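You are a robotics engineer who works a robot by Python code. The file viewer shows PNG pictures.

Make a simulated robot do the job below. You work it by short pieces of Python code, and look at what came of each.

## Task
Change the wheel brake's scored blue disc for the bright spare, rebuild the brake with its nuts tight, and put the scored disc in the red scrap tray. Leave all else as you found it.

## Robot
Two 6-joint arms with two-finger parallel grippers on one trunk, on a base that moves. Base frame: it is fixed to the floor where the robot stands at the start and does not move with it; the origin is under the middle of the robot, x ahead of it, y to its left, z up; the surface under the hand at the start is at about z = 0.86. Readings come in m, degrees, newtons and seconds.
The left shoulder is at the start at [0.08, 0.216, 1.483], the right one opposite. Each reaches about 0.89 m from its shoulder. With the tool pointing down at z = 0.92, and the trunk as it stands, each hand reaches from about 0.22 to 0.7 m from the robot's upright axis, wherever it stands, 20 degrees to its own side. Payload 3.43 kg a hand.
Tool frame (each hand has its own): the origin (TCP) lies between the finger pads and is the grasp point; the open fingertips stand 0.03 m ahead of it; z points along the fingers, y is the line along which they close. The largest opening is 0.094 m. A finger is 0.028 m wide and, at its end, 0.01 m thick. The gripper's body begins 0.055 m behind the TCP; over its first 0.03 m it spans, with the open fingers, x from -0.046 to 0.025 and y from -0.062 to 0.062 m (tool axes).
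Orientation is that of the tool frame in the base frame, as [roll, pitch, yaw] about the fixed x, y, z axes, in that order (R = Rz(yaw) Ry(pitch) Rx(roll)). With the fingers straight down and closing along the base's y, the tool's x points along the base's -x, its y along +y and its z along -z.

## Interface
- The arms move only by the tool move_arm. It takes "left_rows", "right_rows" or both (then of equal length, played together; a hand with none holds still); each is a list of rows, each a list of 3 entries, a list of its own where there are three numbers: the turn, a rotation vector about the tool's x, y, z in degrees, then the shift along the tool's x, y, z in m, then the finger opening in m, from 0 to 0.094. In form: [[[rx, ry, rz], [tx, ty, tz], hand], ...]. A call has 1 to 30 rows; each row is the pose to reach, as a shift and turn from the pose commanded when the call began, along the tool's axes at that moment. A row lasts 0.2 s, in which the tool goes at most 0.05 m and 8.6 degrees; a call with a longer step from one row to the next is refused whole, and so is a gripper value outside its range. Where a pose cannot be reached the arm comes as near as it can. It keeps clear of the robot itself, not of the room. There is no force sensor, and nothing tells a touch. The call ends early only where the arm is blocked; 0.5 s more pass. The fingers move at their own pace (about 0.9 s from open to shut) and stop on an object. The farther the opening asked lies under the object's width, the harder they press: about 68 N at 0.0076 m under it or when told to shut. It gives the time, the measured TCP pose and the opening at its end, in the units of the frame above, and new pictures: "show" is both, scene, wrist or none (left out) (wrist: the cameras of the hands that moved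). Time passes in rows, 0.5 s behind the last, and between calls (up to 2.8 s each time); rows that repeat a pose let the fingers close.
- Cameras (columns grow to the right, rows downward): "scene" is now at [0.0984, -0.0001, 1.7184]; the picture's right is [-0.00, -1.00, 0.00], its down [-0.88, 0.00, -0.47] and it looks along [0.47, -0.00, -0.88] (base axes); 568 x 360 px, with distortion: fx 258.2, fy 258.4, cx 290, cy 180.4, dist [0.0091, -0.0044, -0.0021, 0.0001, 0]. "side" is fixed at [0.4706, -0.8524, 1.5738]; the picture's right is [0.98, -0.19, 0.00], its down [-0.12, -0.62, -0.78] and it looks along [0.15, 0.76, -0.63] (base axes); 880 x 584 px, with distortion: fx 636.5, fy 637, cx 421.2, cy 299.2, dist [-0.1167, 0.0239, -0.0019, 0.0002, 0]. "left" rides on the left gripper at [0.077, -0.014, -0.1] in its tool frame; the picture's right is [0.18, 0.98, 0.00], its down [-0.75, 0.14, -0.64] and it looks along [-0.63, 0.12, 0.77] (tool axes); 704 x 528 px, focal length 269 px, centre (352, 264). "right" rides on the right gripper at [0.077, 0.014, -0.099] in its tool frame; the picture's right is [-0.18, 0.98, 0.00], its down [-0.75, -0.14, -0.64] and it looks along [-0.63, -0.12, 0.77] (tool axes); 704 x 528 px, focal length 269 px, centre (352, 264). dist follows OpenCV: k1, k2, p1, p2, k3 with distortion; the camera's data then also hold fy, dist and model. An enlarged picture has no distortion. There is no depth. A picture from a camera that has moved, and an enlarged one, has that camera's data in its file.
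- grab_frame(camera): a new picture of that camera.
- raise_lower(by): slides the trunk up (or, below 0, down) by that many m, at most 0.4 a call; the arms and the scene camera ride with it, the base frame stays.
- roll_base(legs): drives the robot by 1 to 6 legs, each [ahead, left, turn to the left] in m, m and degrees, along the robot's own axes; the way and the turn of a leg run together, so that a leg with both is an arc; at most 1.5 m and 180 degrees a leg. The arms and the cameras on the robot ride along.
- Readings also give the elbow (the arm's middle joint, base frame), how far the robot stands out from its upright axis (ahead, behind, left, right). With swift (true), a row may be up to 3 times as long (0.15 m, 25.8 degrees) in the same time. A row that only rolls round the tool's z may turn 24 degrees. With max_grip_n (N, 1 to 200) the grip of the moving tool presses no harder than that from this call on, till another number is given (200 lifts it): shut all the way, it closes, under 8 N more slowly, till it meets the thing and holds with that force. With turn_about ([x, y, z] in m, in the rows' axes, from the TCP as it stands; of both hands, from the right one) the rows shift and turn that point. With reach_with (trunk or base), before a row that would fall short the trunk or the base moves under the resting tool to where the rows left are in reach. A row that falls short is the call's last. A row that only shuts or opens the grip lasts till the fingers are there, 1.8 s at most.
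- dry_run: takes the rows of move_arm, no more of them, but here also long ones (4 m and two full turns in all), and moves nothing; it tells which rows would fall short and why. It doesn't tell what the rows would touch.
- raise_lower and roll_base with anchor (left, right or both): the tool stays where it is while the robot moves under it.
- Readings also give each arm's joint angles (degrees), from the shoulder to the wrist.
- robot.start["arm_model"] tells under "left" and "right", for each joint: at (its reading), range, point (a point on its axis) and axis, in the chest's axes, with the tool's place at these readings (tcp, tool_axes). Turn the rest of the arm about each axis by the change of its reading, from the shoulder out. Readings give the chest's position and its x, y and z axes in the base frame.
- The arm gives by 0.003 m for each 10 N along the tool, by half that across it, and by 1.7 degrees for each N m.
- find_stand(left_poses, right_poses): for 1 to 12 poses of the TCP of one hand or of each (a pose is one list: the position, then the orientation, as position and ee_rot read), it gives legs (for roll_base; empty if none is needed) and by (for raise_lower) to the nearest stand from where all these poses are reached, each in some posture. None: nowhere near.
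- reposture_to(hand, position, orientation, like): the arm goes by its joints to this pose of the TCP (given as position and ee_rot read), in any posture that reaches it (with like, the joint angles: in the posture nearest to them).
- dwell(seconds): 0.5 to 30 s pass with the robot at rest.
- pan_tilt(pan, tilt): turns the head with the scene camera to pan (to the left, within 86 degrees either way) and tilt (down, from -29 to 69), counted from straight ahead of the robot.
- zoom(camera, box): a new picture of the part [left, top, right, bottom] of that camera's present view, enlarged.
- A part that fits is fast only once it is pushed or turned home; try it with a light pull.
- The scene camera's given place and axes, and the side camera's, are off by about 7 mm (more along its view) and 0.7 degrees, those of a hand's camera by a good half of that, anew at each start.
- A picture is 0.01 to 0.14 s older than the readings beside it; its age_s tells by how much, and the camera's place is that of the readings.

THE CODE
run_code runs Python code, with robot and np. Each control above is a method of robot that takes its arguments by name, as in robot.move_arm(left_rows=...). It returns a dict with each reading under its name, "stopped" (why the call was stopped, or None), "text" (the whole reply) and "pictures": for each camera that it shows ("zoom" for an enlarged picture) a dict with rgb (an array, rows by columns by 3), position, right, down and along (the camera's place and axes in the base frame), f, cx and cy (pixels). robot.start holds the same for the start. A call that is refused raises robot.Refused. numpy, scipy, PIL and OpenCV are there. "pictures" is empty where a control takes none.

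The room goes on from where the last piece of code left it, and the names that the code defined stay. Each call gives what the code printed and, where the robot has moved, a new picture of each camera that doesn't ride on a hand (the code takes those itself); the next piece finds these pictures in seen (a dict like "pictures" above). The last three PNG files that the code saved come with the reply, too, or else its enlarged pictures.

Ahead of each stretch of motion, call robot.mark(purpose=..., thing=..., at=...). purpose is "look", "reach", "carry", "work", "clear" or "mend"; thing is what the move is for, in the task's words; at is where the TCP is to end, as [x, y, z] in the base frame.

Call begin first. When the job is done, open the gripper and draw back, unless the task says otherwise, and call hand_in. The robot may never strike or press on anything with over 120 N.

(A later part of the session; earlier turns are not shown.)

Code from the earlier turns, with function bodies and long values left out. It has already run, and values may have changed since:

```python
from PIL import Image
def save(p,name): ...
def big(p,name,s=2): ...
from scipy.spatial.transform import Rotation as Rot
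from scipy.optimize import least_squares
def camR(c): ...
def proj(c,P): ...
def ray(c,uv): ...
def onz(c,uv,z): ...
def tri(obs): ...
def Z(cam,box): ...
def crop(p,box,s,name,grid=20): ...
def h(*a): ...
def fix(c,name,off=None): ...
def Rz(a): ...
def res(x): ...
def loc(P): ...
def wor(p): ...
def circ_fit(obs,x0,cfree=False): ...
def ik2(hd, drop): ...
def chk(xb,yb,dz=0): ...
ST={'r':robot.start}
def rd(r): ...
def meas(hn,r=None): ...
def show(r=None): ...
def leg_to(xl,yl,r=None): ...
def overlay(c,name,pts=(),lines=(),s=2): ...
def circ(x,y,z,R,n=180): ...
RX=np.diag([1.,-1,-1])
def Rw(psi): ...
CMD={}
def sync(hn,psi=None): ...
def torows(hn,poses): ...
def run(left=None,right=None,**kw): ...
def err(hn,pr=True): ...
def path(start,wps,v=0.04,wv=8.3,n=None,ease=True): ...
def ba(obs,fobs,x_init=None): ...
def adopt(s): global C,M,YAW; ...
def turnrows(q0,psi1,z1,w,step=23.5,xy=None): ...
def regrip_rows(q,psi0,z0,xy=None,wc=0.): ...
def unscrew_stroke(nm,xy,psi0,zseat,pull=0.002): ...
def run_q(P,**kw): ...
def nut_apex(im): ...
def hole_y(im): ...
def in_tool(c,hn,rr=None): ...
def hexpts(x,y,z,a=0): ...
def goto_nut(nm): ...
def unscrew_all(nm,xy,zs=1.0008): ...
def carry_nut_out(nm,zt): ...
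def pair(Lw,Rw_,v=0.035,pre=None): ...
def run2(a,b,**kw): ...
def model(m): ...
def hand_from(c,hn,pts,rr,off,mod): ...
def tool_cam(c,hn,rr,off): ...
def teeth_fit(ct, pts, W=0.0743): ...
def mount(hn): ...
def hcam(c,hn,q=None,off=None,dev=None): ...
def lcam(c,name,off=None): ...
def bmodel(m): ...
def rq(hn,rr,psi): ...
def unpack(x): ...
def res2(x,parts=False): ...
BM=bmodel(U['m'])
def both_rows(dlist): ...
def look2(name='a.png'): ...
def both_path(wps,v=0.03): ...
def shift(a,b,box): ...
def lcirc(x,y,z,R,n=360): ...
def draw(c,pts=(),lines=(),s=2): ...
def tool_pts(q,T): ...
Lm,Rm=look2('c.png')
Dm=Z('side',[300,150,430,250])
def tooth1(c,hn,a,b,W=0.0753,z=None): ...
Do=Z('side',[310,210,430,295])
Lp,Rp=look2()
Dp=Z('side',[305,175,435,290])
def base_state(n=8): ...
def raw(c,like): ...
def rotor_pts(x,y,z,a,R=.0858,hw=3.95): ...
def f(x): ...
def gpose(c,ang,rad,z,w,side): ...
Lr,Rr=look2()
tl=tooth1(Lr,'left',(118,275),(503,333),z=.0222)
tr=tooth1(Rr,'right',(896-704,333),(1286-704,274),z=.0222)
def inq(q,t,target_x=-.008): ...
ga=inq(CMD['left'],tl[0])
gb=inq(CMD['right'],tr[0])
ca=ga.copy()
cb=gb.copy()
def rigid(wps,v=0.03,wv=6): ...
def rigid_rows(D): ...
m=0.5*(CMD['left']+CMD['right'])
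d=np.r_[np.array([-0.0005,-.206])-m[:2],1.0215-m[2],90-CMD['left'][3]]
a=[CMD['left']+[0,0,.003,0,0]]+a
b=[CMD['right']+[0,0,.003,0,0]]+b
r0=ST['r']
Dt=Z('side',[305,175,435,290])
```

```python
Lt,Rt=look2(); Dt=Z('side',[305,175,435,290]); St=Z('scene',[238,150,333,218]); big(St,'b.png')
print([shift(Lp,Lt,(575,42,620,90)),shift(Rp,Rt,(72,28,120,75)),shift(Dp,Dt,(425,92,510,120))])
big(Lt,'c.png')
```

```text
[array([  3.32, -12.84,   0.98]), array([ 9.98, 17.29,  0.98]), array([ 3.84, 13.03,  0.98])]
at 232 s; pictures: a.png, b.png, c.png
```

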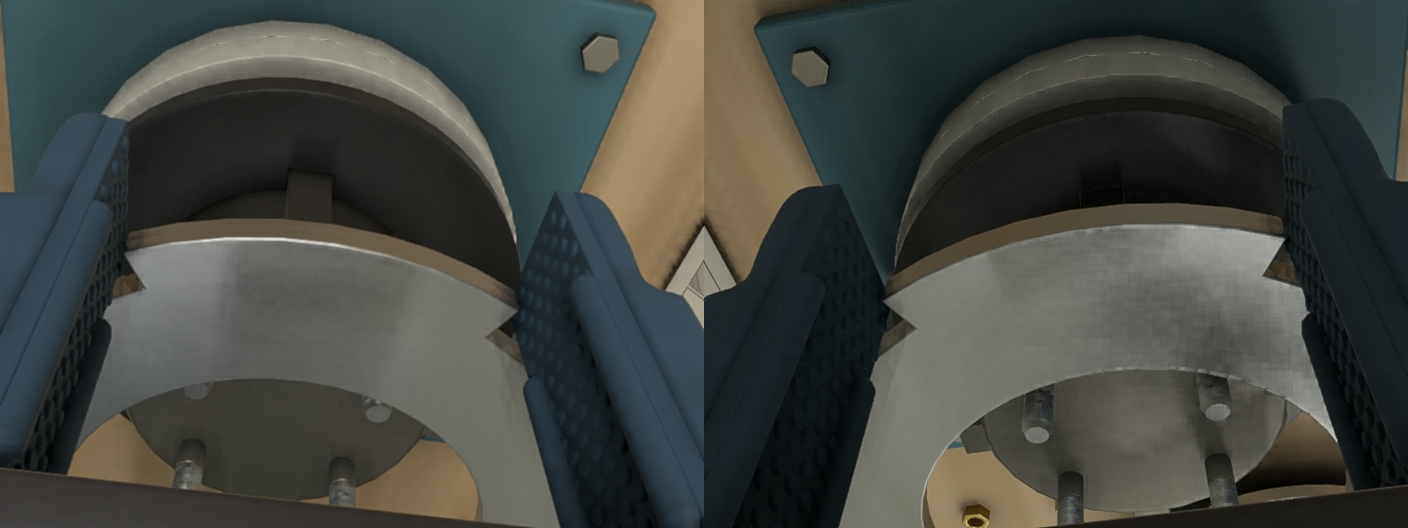

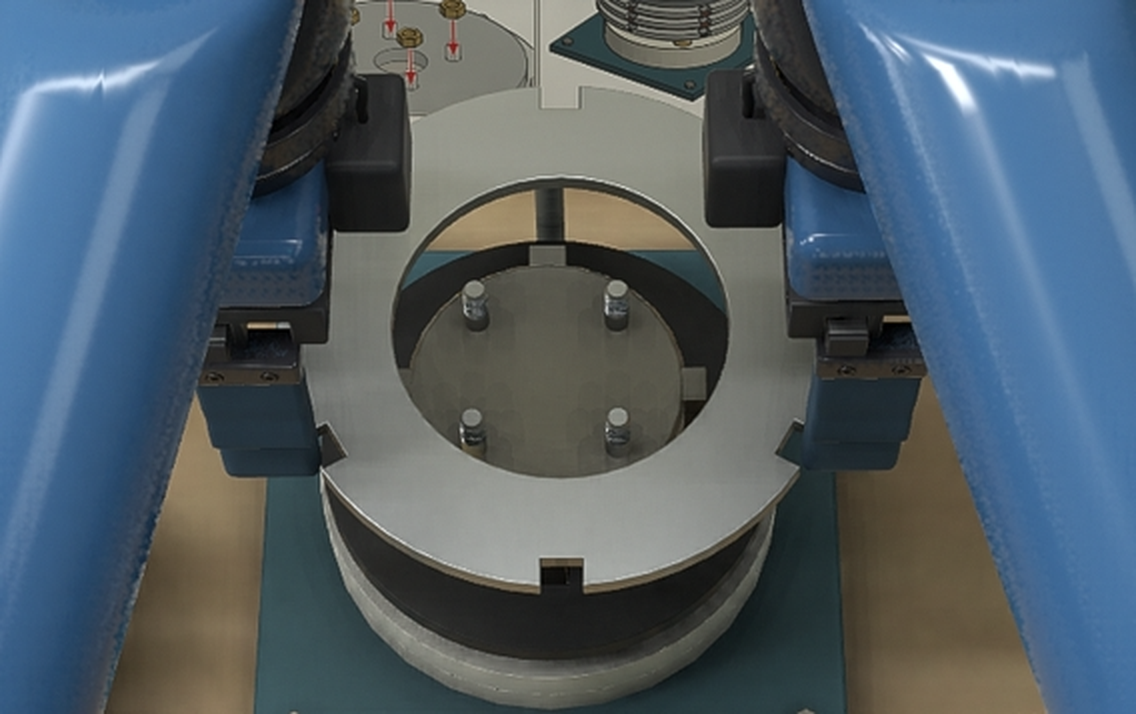

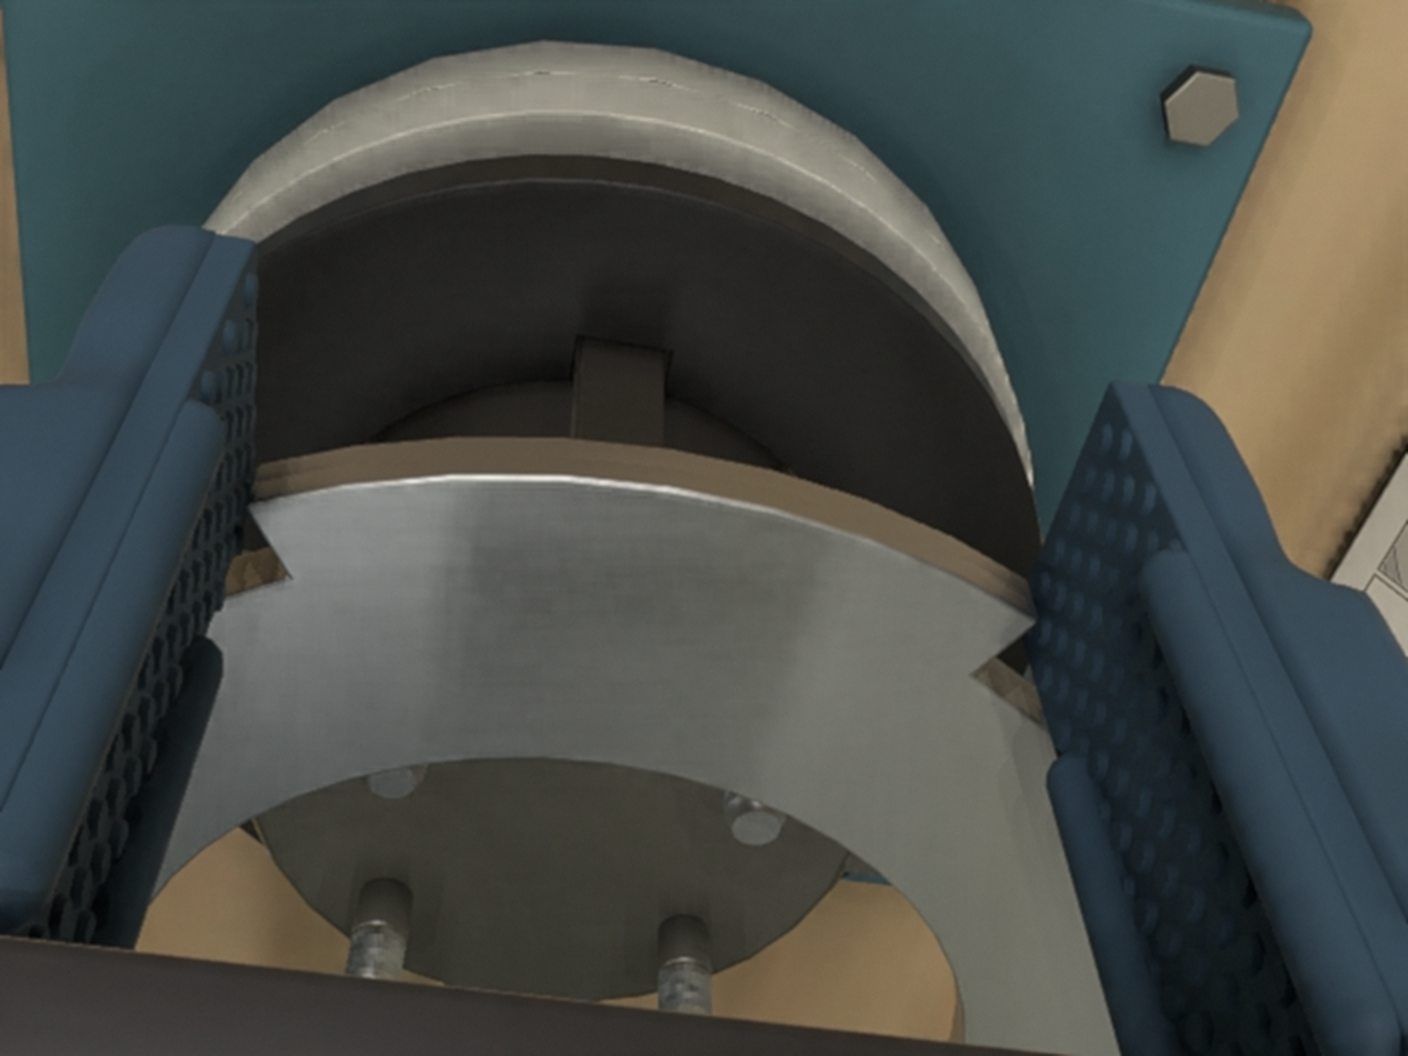

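```python
def scene_fix(c,pts):
    cc=lcam(c,'scene')
    def f(x):
        c2=dict(cc); c2['position']=cc['position']+x; return np.r_[np.concatenate([proj(c2,BM[n])[0]-uv for n,uv in pts])/.4,x/.0015]
    s=least_squares(f,np.zeros(3),x_scale=.001); cc['position']=cc['position']+s.x; print('scene shift',(s.x*1000).round(1),s.fun.round(1)); return cc
def pol(R,a,z=0): return np.array([R*np.cos(np.radians(a)),R*np.sin(np.radians(a)),z])
def fit_part(ob,x0,tilt=0.3):
    def f(x):
        Q=Rot.from_euler('xyz',[x[4],x[5],x[3]],degrees=True).as_matrix()
        return np.r_[np.concatenate([proj(c,x[:3]+Q@p)[0]-uv for c,p,uv in ob])/.6,x[4:6]/tilt]
    s=least_squares(f,np.r_[x0,0,0],x_scale=[.001]*3+[.1]*3,loss='soft_l1'); print('part mm',(s.x[:3]*1000).round(1),'deg',s.x[3:].round(2),'res',s.fun.round(1)); return s.x
st=scene_fix(St,[('sFL',h(474,289)),('sFR',h(617,288)),('sNL',h(471,417)),('sNR',h(617,416))]); dt=lcam(Dt,'side')
HW=4.2; RO=.086
ob=[(st,pol(RO,HW),h(540,87)),(st,pol(RO,-HW),h(580,86)),(st,pol(RO,180-HW),h(541,585)),(st,pol(RO,180+HW),h(583,585)),(st,pol(RO,120+HW),h(321,468)),(st,pol(RO,240-HW),h(801,466)),
    (dt,pol(RO,HW),h(1324,347)),(dt,pol(RO,-HW),h(1323,383)),(dt,pol(RO,180-HW),h(361,336)),(dt,pol(RO,180+HW),h(350,375)),(dt,pol(RO,240+HW),h(576,597))]
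X=fit_part(ob,[0,-.005,1.0,0])
def hand_fit(c,hn,q,pts,sig=.003):
    def f(x): return np.r_[np.concatenate([proj(hcam(c,hn,q,None,x),BM[n] if isinstance(n,str) else n)[0]-uv for n,uv in pts])/.8,x[:2]/sig,x[2]/.001,x[3:]/.003]
    s=least_squares(f,np.zeros(6),x_scale=.001); print(hn,'pose',((q[:3]+s.x[:3])*1000).round(1),'rot',np.degrees(s.x[3:]).round(2),s.fun.round(1)); return q[:3]+s.x[:3]
pl_=hand_fit(Lt,'left',np.r_[0,.082,1.0218,90],[('bFL',h(1201,108)),('sNL',h(393,781)),('sFL',h(756,827))])
pr_=hand_fit(Rt,'right',np.r_[0.001,-.092,1.022,270],[('bFR',(105,67)),('sFR',(333,435)),('sNR',(513,411))])
print(tooth1(Lt,'left',h(248,508),h(1036,622)),tooth1(Rt,'right',(883-704,301),(1285-704,237)))
```

```text
scene shift [-0.5 -0.2 -0. ] [-0.1 -0.6 -0.6 -0.   0.3  0.1  0.4  0.6 -0.3 -0.1 -0. ]
part mm [   1.1   -5.  1000.3] deg [ 0.38  0.21 -0.27] res [-0.1 -1.  -0.7 -0.4 -0.6 -1.6  0.3 -2.   1.5  0.3 -1.5 -1.8 -2.6 -0.  -3.4  0.7  0.1  1.3  0.6 -0.6 -0.6  0.1  0.7 -0.9]
left pose [   0.8   82.1 1022.6] rot [ 0.   -0.01  0.02] [ 0.1 -0.1 -0.2  0.   0.2  0.1  0.3  0.   0.8  0.  -0.1  0.1]
right pose [   1.1  -90.1 1022. ] rot [ 0.12 -0.07  0.1 ] [-0.1  0.8 -1.  -0.9  1.1  0.2  0.   0.6  0.   0.7 -0.4  0.6]
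(array([-9.2,  0.1, 22.3]), np.float64(0.01)) (array([-9.2, -0.2, 24.6]), np.float64(-0.11))
at 232 s; pictures: none, as the robot has not moved
```

```python
CMD['left']=np.r_[.0008,.0817,1.0222,90.15,0]; CMD['right']=np.r_[.0011,-.0905,1.022,270.2,0]
run2(*rigid_rows([[-.0004,.003,-.003,-.15],[-.0007,.0047,-.010,-.3],[-.0007,.0047,-.019,-.3],[-.0007,.0047,-.026,-.3],[-.0007,.0047,-.029,-.3]]))
Lu,Ru=look2(); Du=Z('side',[305,185,435,290]); big(Du,'c.png'); Su=Z('scene',[238,155,333,223]); big(Su,'b.png')
```

```text
left cmd [ 0.0006  0.0864  0.9932 89.85    0.    ] err mm [-1.7  2.5  0.4] rot [-0.    0.2   0.34] w 0.0752 j7 -74.3 t 233.9
right cmd [ -0.0001  -0.0858   0.993  269.9      0.    ] err mm [-0.4  2.6  0.4] rot [-0.    0.4   0.29] w 0.0753 j7 -70.6 t 233.9
at 234 s; pictures: scene, side, a.png, c.png, b.png
```

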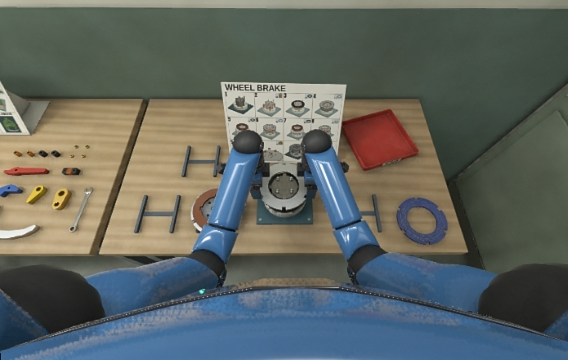

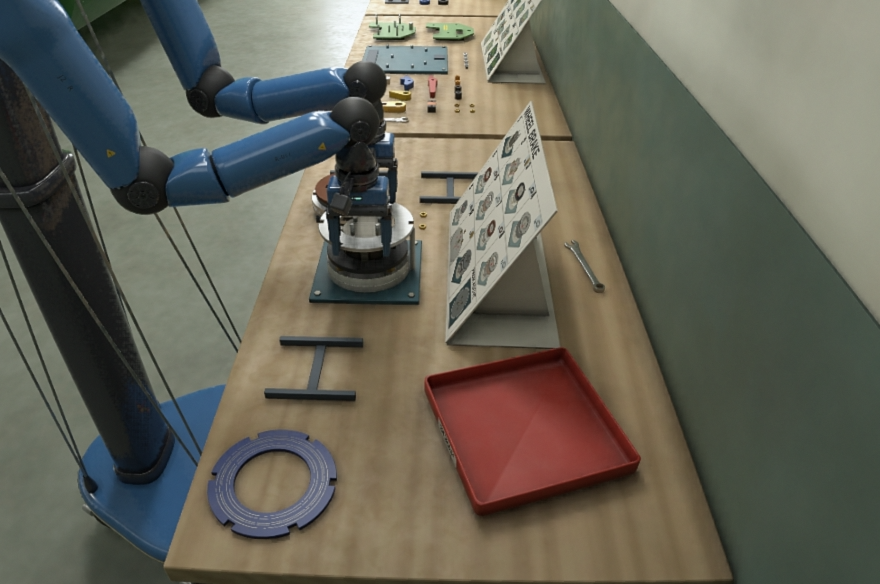

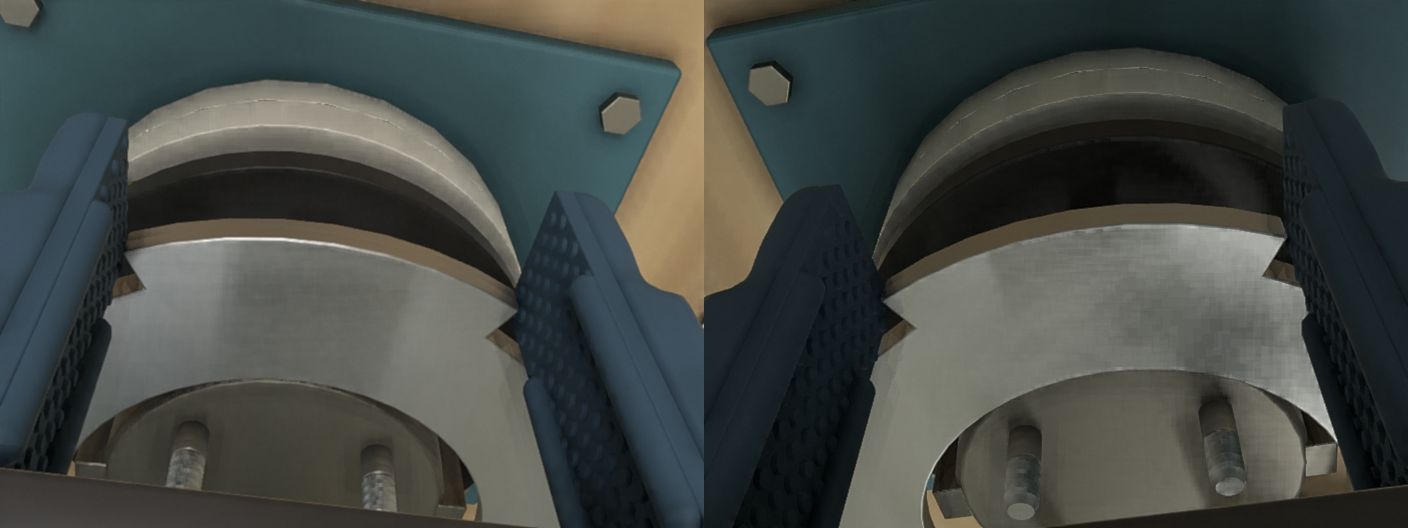

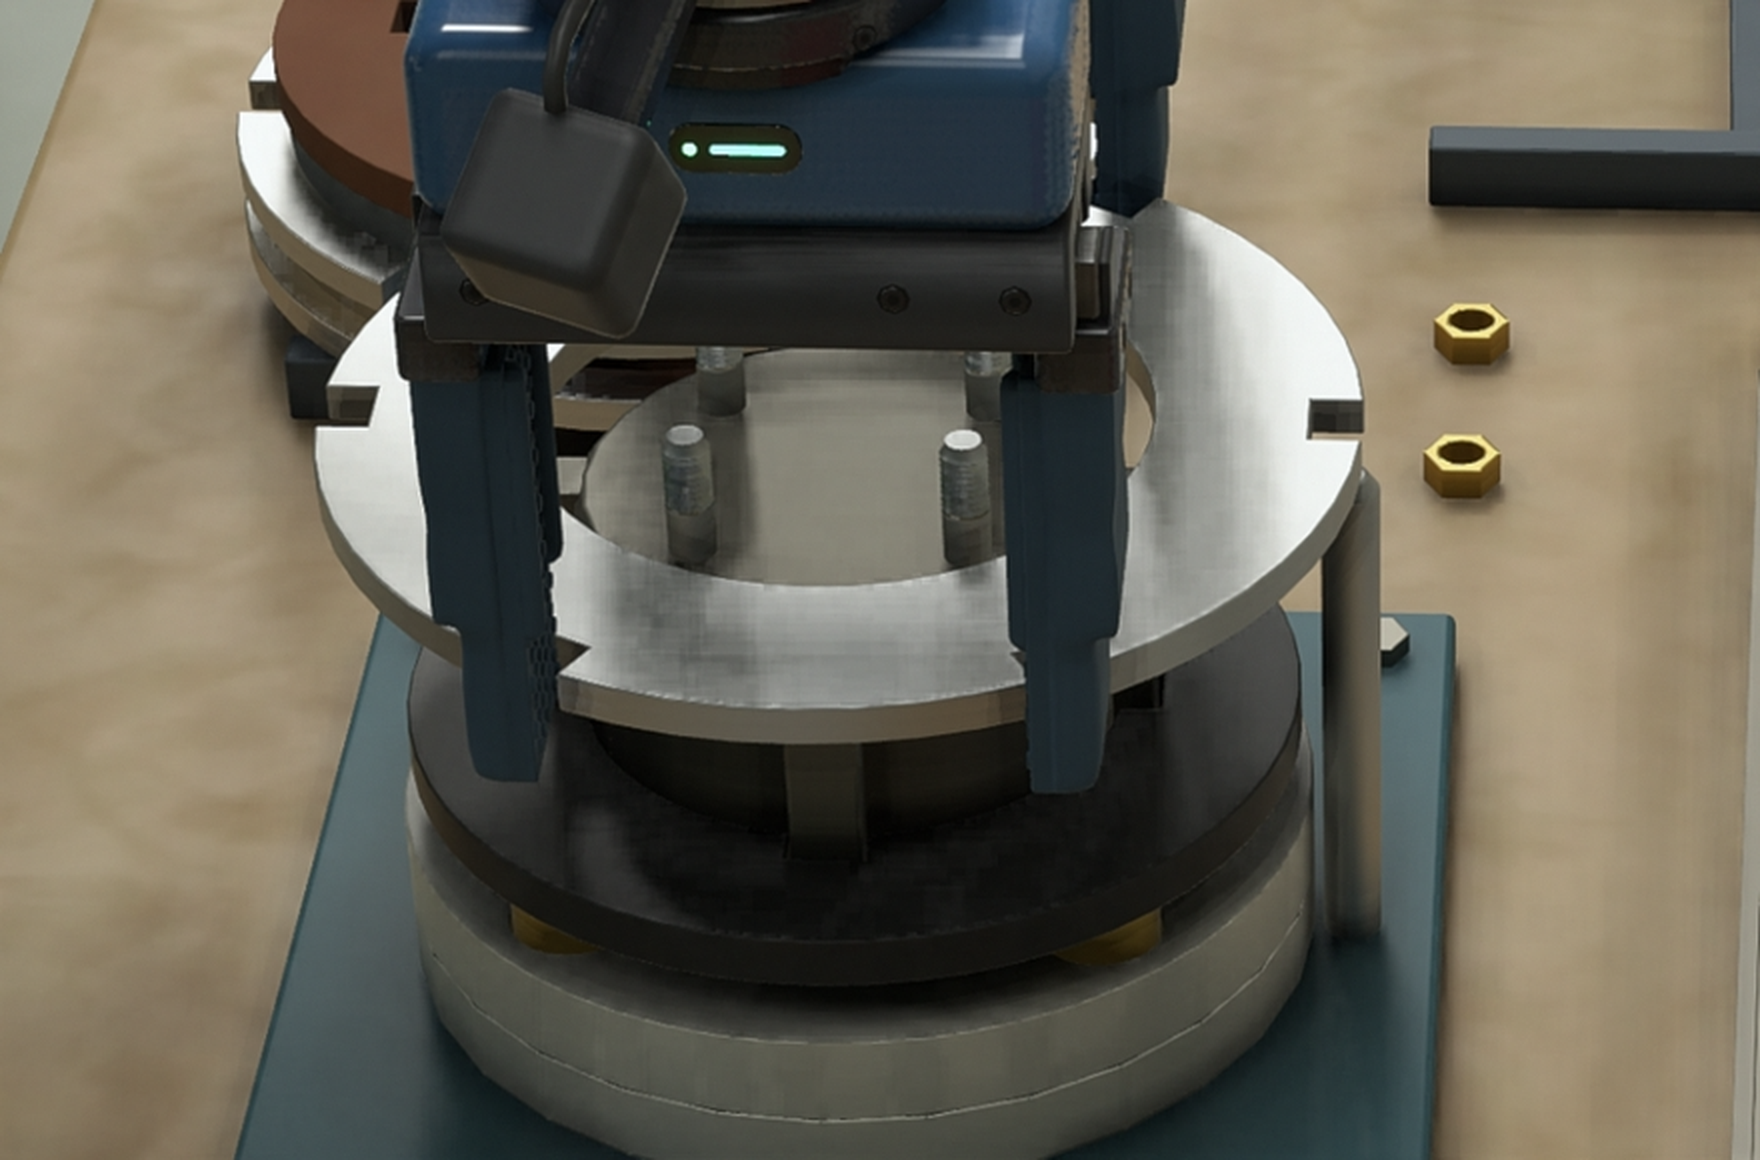

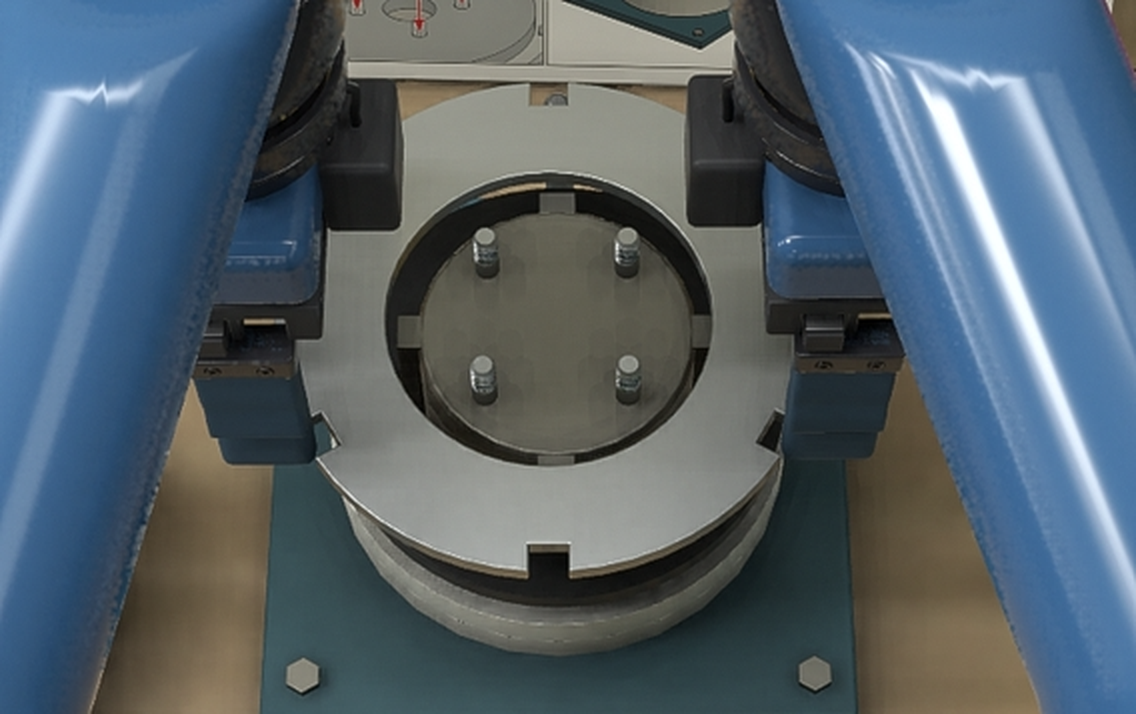

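```python
su=scene_fix(Su,[('sFL',h(484,237)),('sFR',h(627,236)),('sNL',h(482,364)),('sNR',h(628,363)),('bNL',h(302,674)),('bNR',h(815,672))]); du=lcam(Du,'side')
ob=[(su,pol(RO,HW),h(529,84)),(su,pol(RO,-HW),h(568,84)),(su,pol(RO,180-HW),h(527,570)),(su,pol(RO,180+HW),h(570,570)),(su,pol(RO,120+HW),h(315,457)),(su,pol(RO,240-HW),h(781,455)),
    (du,pol(RO,HW),h(1364,400)),(du,pol(RO,-HW),h(1363,439)),(du,pol(RO,180-HW),h(328,385)),(du,pol(RO,180+HW),h(316,426)),(du,pol(RO,240+HW),h(559,675))]
X=fit_part(ob,[0,0,.97,0])
pl_=hand_fit(Lu,'left',CMD['left'],[('bFL',(621,115)),('bNL',(19,9))])
pr_=hand_fit(Ru,'right',CMD['right'],[('bFR',(64,85)),('sFR',(316,511)),('sNR',(524,488))])
```

```text
scene shift [-0.4 -0.2  0.1] [ 0.7 -1.5 -0.1 -0.5  0.   0.3 -0.   1.1  0.3  0.1 -0.9  0.6 -0.3 -0.1  0.1]
part mm [  0.    2.6 971.3] deg [ 0.33  0.49 -0.08] res [ 0.3  0.  -0.5 -0.   0.6 -0.5 -0.4 -0.7  2.  -0.2 -1.7 -0.5 -4.7 -0.6 -5.8  1.1  0.4  0.3  1.3  0.2 -0.1 -0.6  1.6 -0.3]
left pose [ -0.6  89.7 994.5] rot [0.02 0.01 0.04] [ 0.4  0.  -0.4  0.1 -0.4  1.1  1.3  0.1  0.1  0.3]
right pose [ -0.1 -83.1 993.6] rot [ 0.13 -0.03  0.11] [ 0.4  0.3 -1.1  0.9  0.7 -1.  -0.   0.9  0.6  0.7 -0.2  0.6]
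at 234 s; pictures: none, as the robot has not moved
```

```python
CMD['left'][:3]+=[-.0006,.0027,.0005]; CMD['right'][:3]+=[0,.0027,.0005]; CMD['left'][3]+=.3; CMD['right'][3]+=.3
c=[.0003,-.0025]
run2(*rigid_rows([[*c,0,-.25],[*c,-.001,-.25],[*c,-.003,-.25],[*c,-.005,-.25],[*c,-.007,-.25],[*c,-.010,-.25],[*c,-.012,-.25]]))
Lv,Rv=look2(); Dv=Z('side',[305,185,435,290]); save(Dv,'c.png'); Sv=Z('scene',[238,155,333,223]); big(Sv,'b.png')
```

```text
left cmd [ 0.0006  0.0866  0.9817 89.9     0.    ] err mm [ 0.1  1.5 -1.9] rot [ 0.    0.1  -0.01] w 0.0752 j7 -74.5 t 235.8
right cmd [ -0.0001  -0.0856   0.9815 269.95     0.    ] err mm [-1.7 -1.   0.6] rot [ 0.1   0.3  -0.26] w 0.0753 j7 -70.5 t 235.8
at 236 s; pictures: scene, side, a.png, c.png, b.png
```

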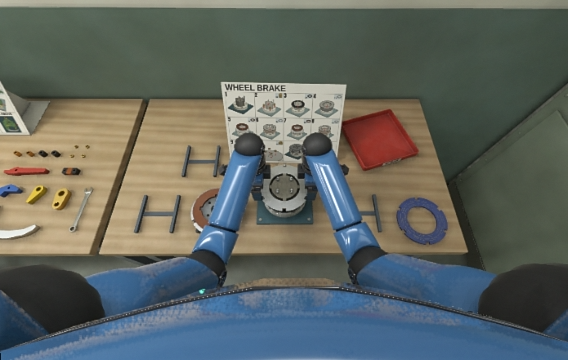

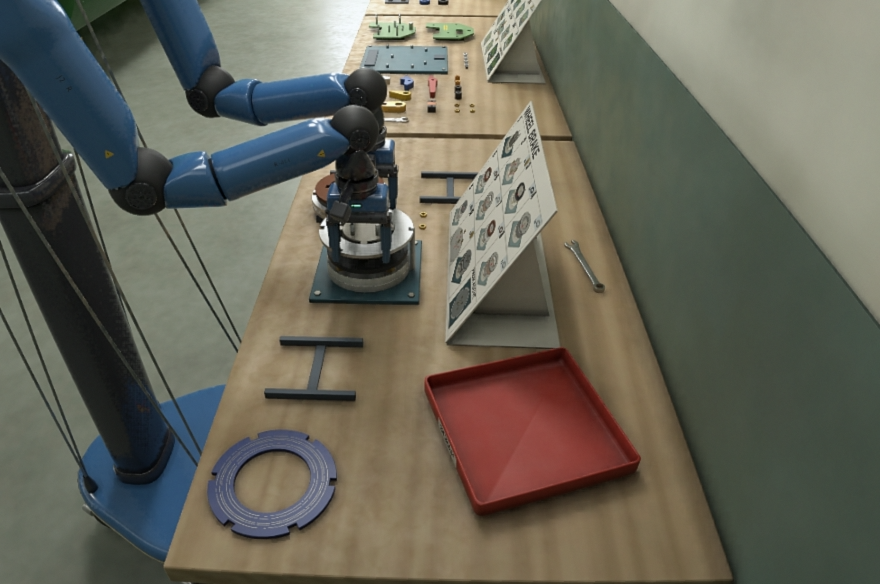

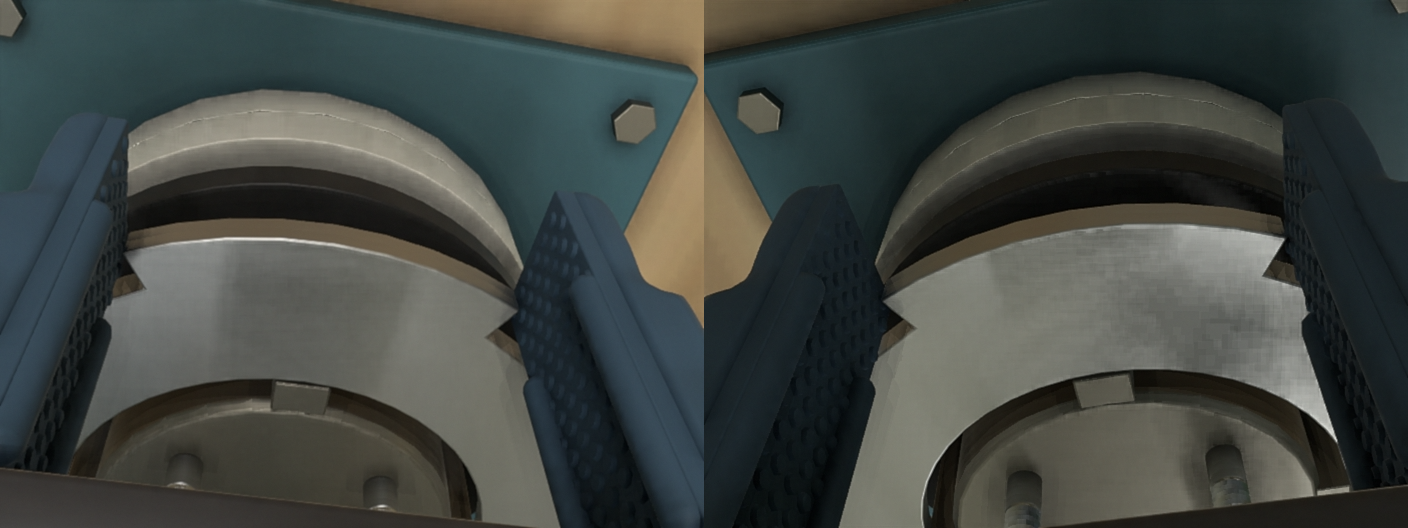

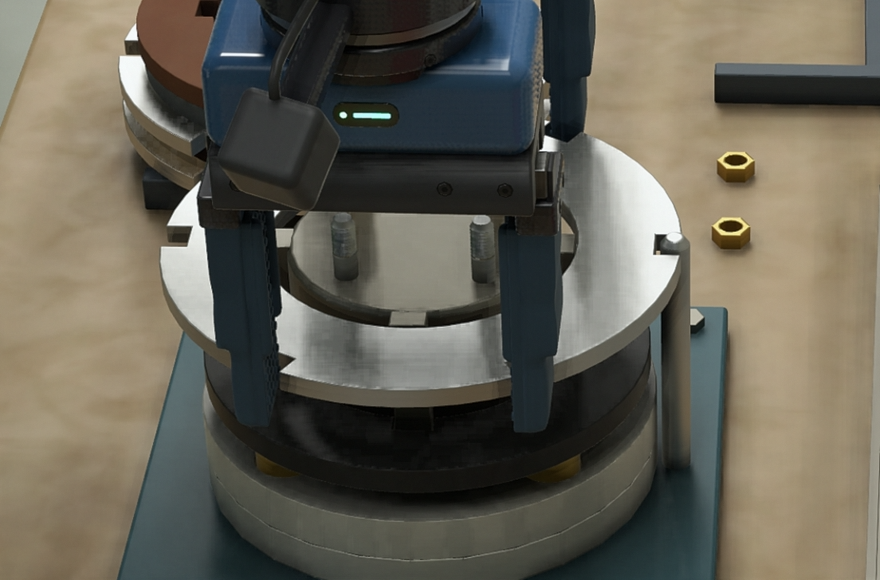

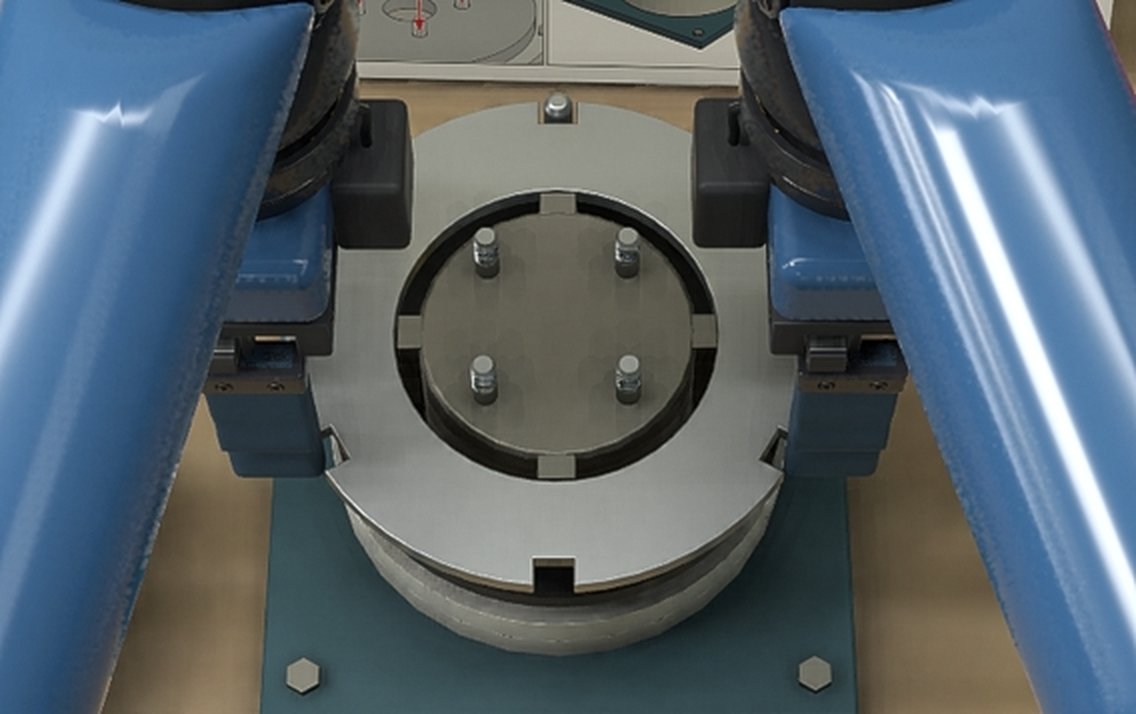

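```python
run2(*both_rows([[0,0,-z] for z in (.004,.010,.017,.024,.029,.033,.0355)]))
Lw,Rw2=look2(); Dw2=Z('side',[310,210,430,295]); Image.fromarray(np.hstack([Do['rgb'],Dw2['rgb']])).save('b.png')
```

```text
left cmd [ 0.0006  0.0866  0.9462 89.9     0.    ] err mm [0.3 1.6 0.5] rot [-0.7   0.2  -0.21] w 0.0752 j7 -74.9 t 237.4
right cmd [ -0.0001  -0.0856   0.946  269.95     0.    ] err mm [0.  0.8 4.2] rot [-0.3   0.3  -0.26] w 0.0753 j7 -70.3 t 237.4
at 237 s; pictures: scene, side, a.png, b.png
```

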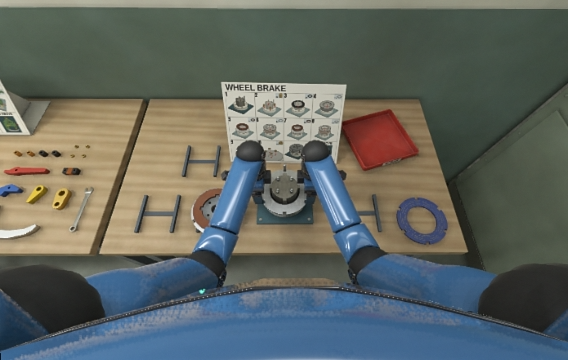

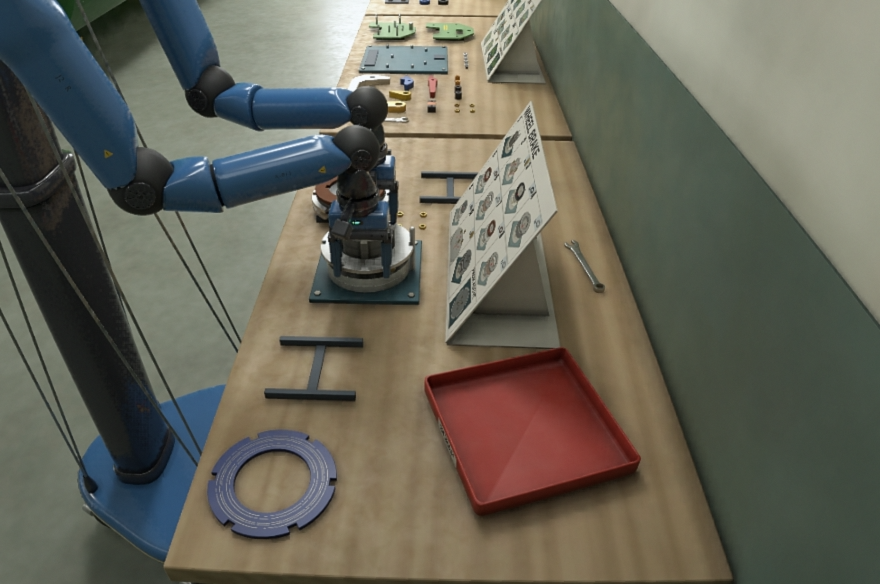

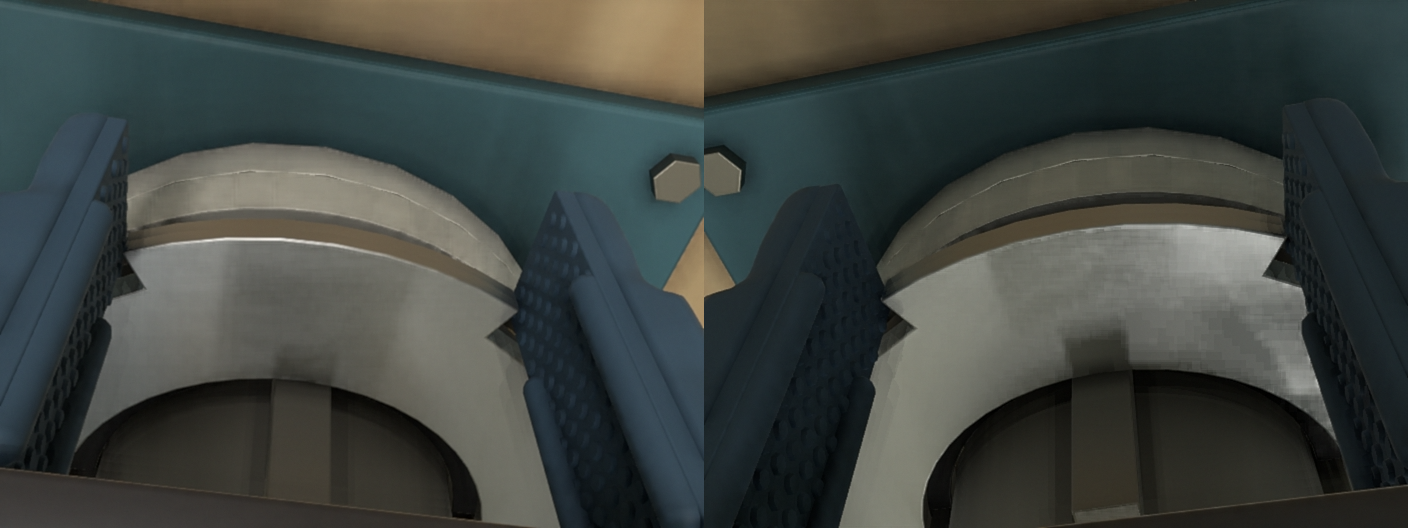

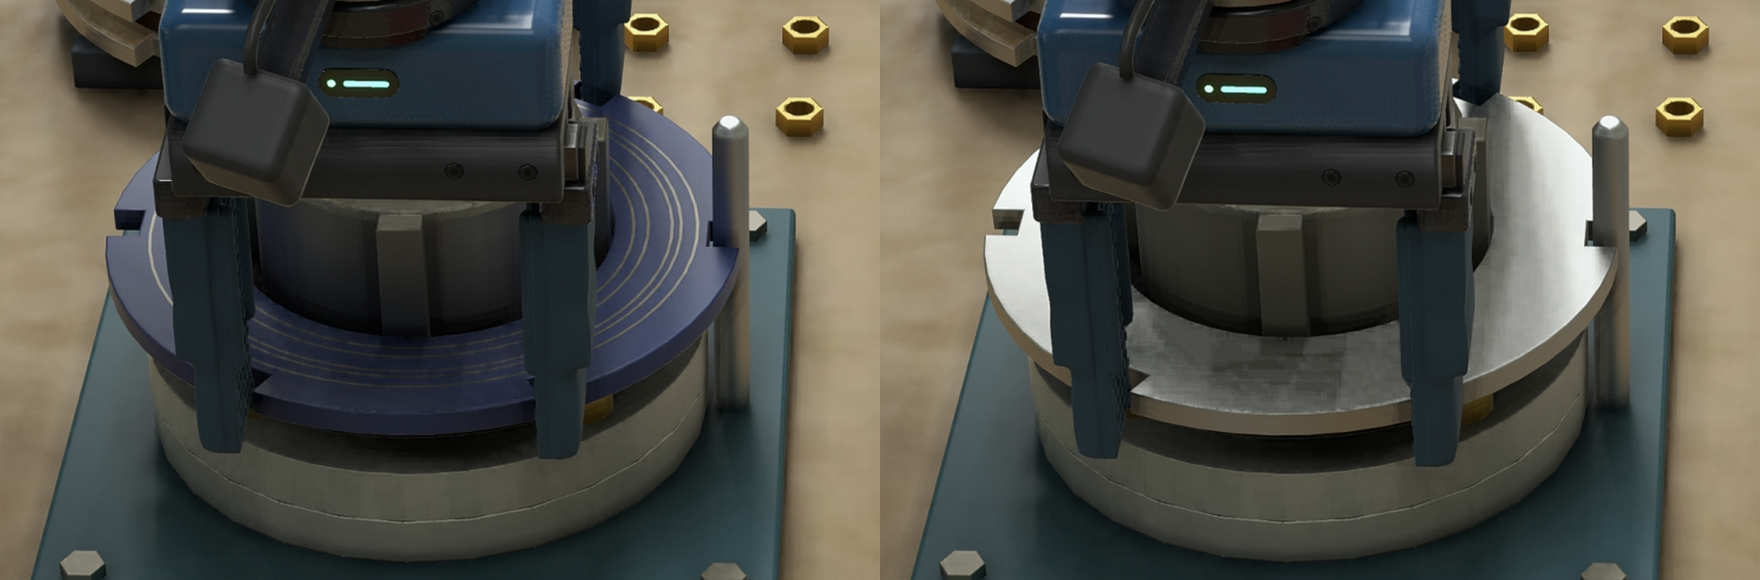

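```python
robot.mark(purpose='clear',thing='bright spare disc',at=wor([0,.097,.955])[0].tolist())
a0=CMD['left'].copy(); b0=CMD['right'].copy(); a0[4]=b0[4]=.081
run2([a0,a0+[0,.005,.001,0,0],a0+[0,.011,.008,0,0]],[b0,b0+[0,-.005,.001,0,0],b0+[0,-.011,.008,0,0]])
Lx,Rx=look2('c.png'); qx=(CMD['left'].copy(),CMD['right'].copy())
robot.mark(purpose='reach',thing='lower stator',at=wor([-.059,.328,.941])[0].tolist())
a,b=pair([[0,.101,.99,90,.078],[-.01,.14,1.02,90,.07],[-.05,.30,1.012,90,.06],[-.0589,.332,.97,90,.06]],
         [[0,-.099,.99,270,.078],[-.01,-.055,1.026,270,.07],[-.05,.11,1.016,270,.06],[-.0589,.142,.97,270,.06]],v=0.04)
a+=[np.r_[-.0589,.33,.95,90,.06],np.r_[-.0589,.328,.9418,90,.06]]; b+=[np.r_[-.0589,.144,.95,270,.06],np.r_[-.0589,.146,.9412,270,.06]]
run2(a,b); Ly,Ry=look2(); Dy=Z('side',[300,150,430,250]); Image.fromarray(np.hstack([Dm['rgb'],Dy['rgb']])).save('b.png')
print(shift(Lm,Ly,(170,385,400,470)),shift(Rm,Ry,(290,370,540,480)),shift(Dm,Dy,(350,110,430,150)))
```

```text
left cmd [ 0.0006  0.0976  0.9542 89.9     0.081 ] err mm [-0.3  0.7 -0.5] rot [-0.1  -0.2  -0.31] w 0.0817 j7 -76.0 t 239.3
right cmd [ -0.0001  -0.0966   0.954  269.95     0.081 ] err mm [-1.6  1.2  0.5] rot [-0.3  -0.4  -0.16] w 0.0815 j7 -71.5 t 239.3
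left cmd [-0.0589  0.328   0.9418 90.      0.06  ] err mm [ 0.3  1.  -1.2] rot [-0.2  -0.1  -0.41] w 0.06 j7 -110.7 t 242.5
right cmd [ -0.0589   0.146    0.9412 270.       0.06  ] err mm [0.5 1.8 0.6] rot [-0.1   0.1  -0.21] w 0.0597 j7 -42.9 t 242.5
[-2.32 -1.1   0.98] [ 7.49 -6.7   0.99] [ 5.23 -4.79  0.98]
at 243 s; pictures: scene, side, c.png, a.png, b.png
```

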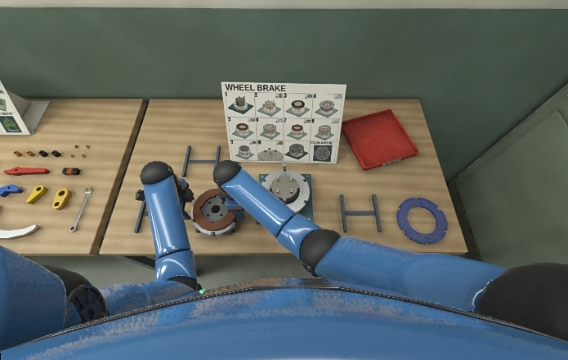

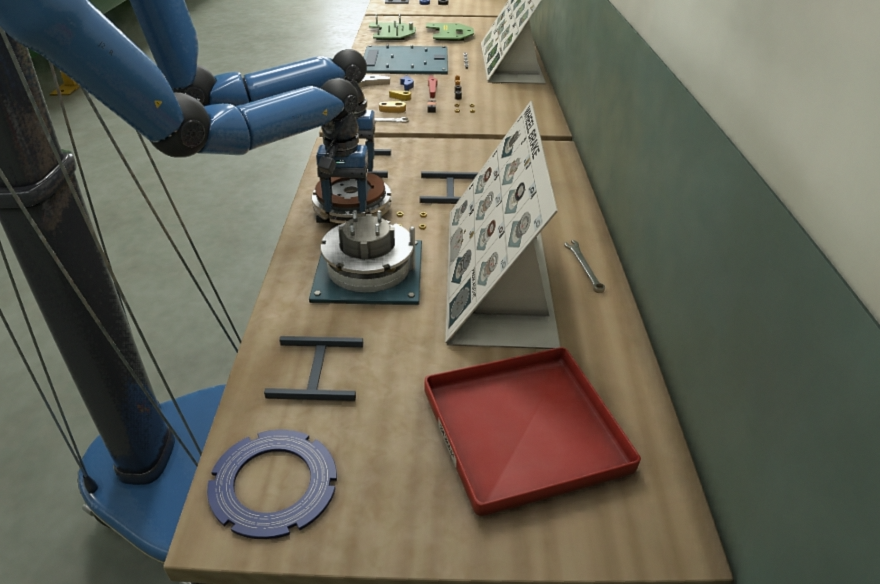

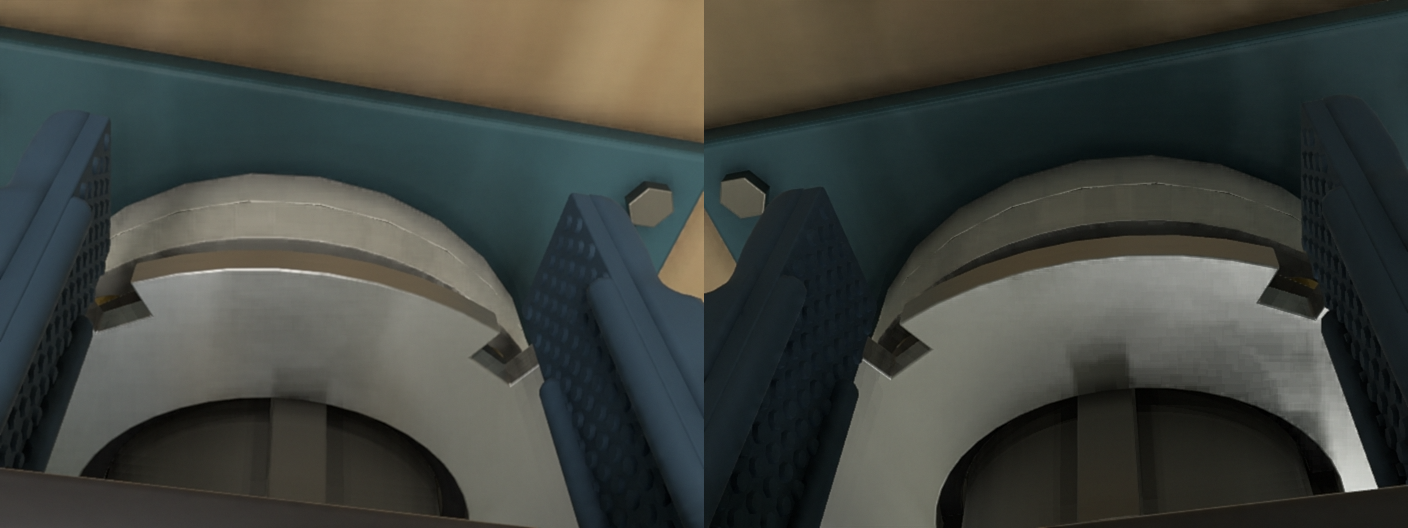

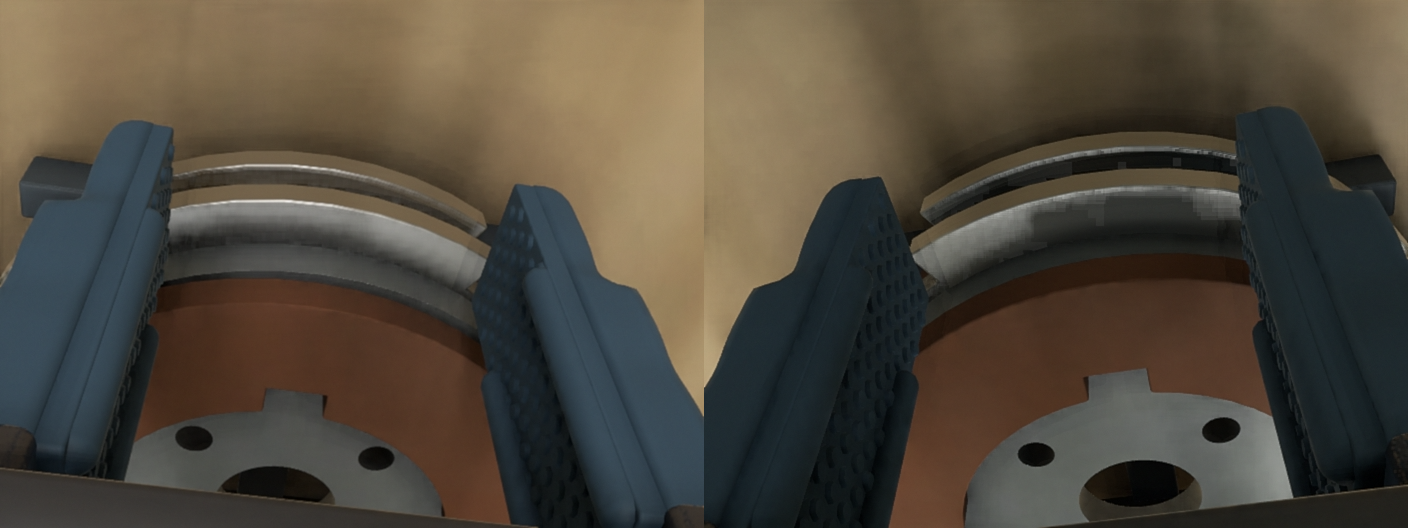

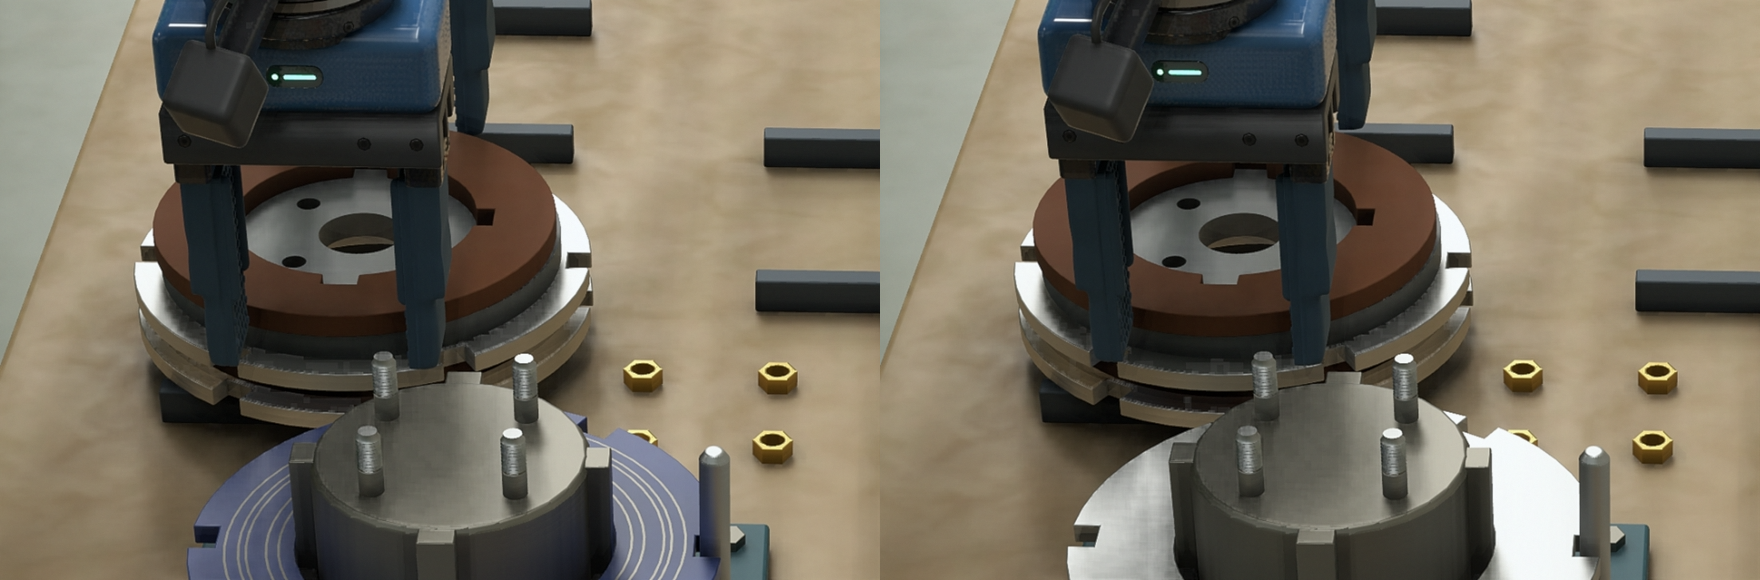

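```python
CMD['left'][:4]+=[.0005,.0008,0,-.3]; CMD['right'][:4]+=[.0016,.001,0,-.2]
a=[np.r_[-.0589,y,.9406,90,.06] for y in (.3245,.321,.319,.317,.316)]; b=[np.r_[-.0589,y,.9404,270,.06] for y in (.1495,.153,.155,.157,.158)]
run2(a,b); Lz,Rz_=look2('c.png')
robot.mark(purpose='carry',thing='lower stator, onto the hub',at=wor([0,.0793,.959])[0].tolist())
run2(*both_rows([[0,0,z] for z in (.003,.008,.015)])); La2,Ra2=look2(); Da2=Z('side',[300,150,430,250]); save(Da2,'b.png')
print(shift(Dy,Da2,(555,250,600,285)),shift(Dy,Da2,(290,330,360,365)))
```

```text
left cmd [-0.0589  0.316   0.9406 90.      0.06  ] err mm [-0.9  5.4 -2.5] rot [ 0.4  -0.1  -0.21] w 0.0601 j7 -108.8 t 243.7
right cmd [ -0.0589   0.158    0.9404 270.       0.06  ] err mm [-1.4 -4.6 -0.2] rot [-0.5   0.2  -0.11] w 0.0603 j7 -42.0 t 243.7
left cmd [-0.0589  0.316   0.9556 90.      0.06  ] err mm [-0.6  3.  -1. ] rot [ 0.5  -0.2  -0.31] w 0.0599 j7 -108.9 t 244.6
right cmd [ -0.0589   0.158    0.9554 270.       0.06  ] err mm [-0.7 -4.9 -3.1] rot [-0.9   0.3  -0.21] w 0.0602 j7 -41.9 t 244.6
[ 0.01 -0.01  1.  ] [-33.26  -1.19   0.56]
at 245 s; pictures: scene, side, c.png, a.png, b.png
```

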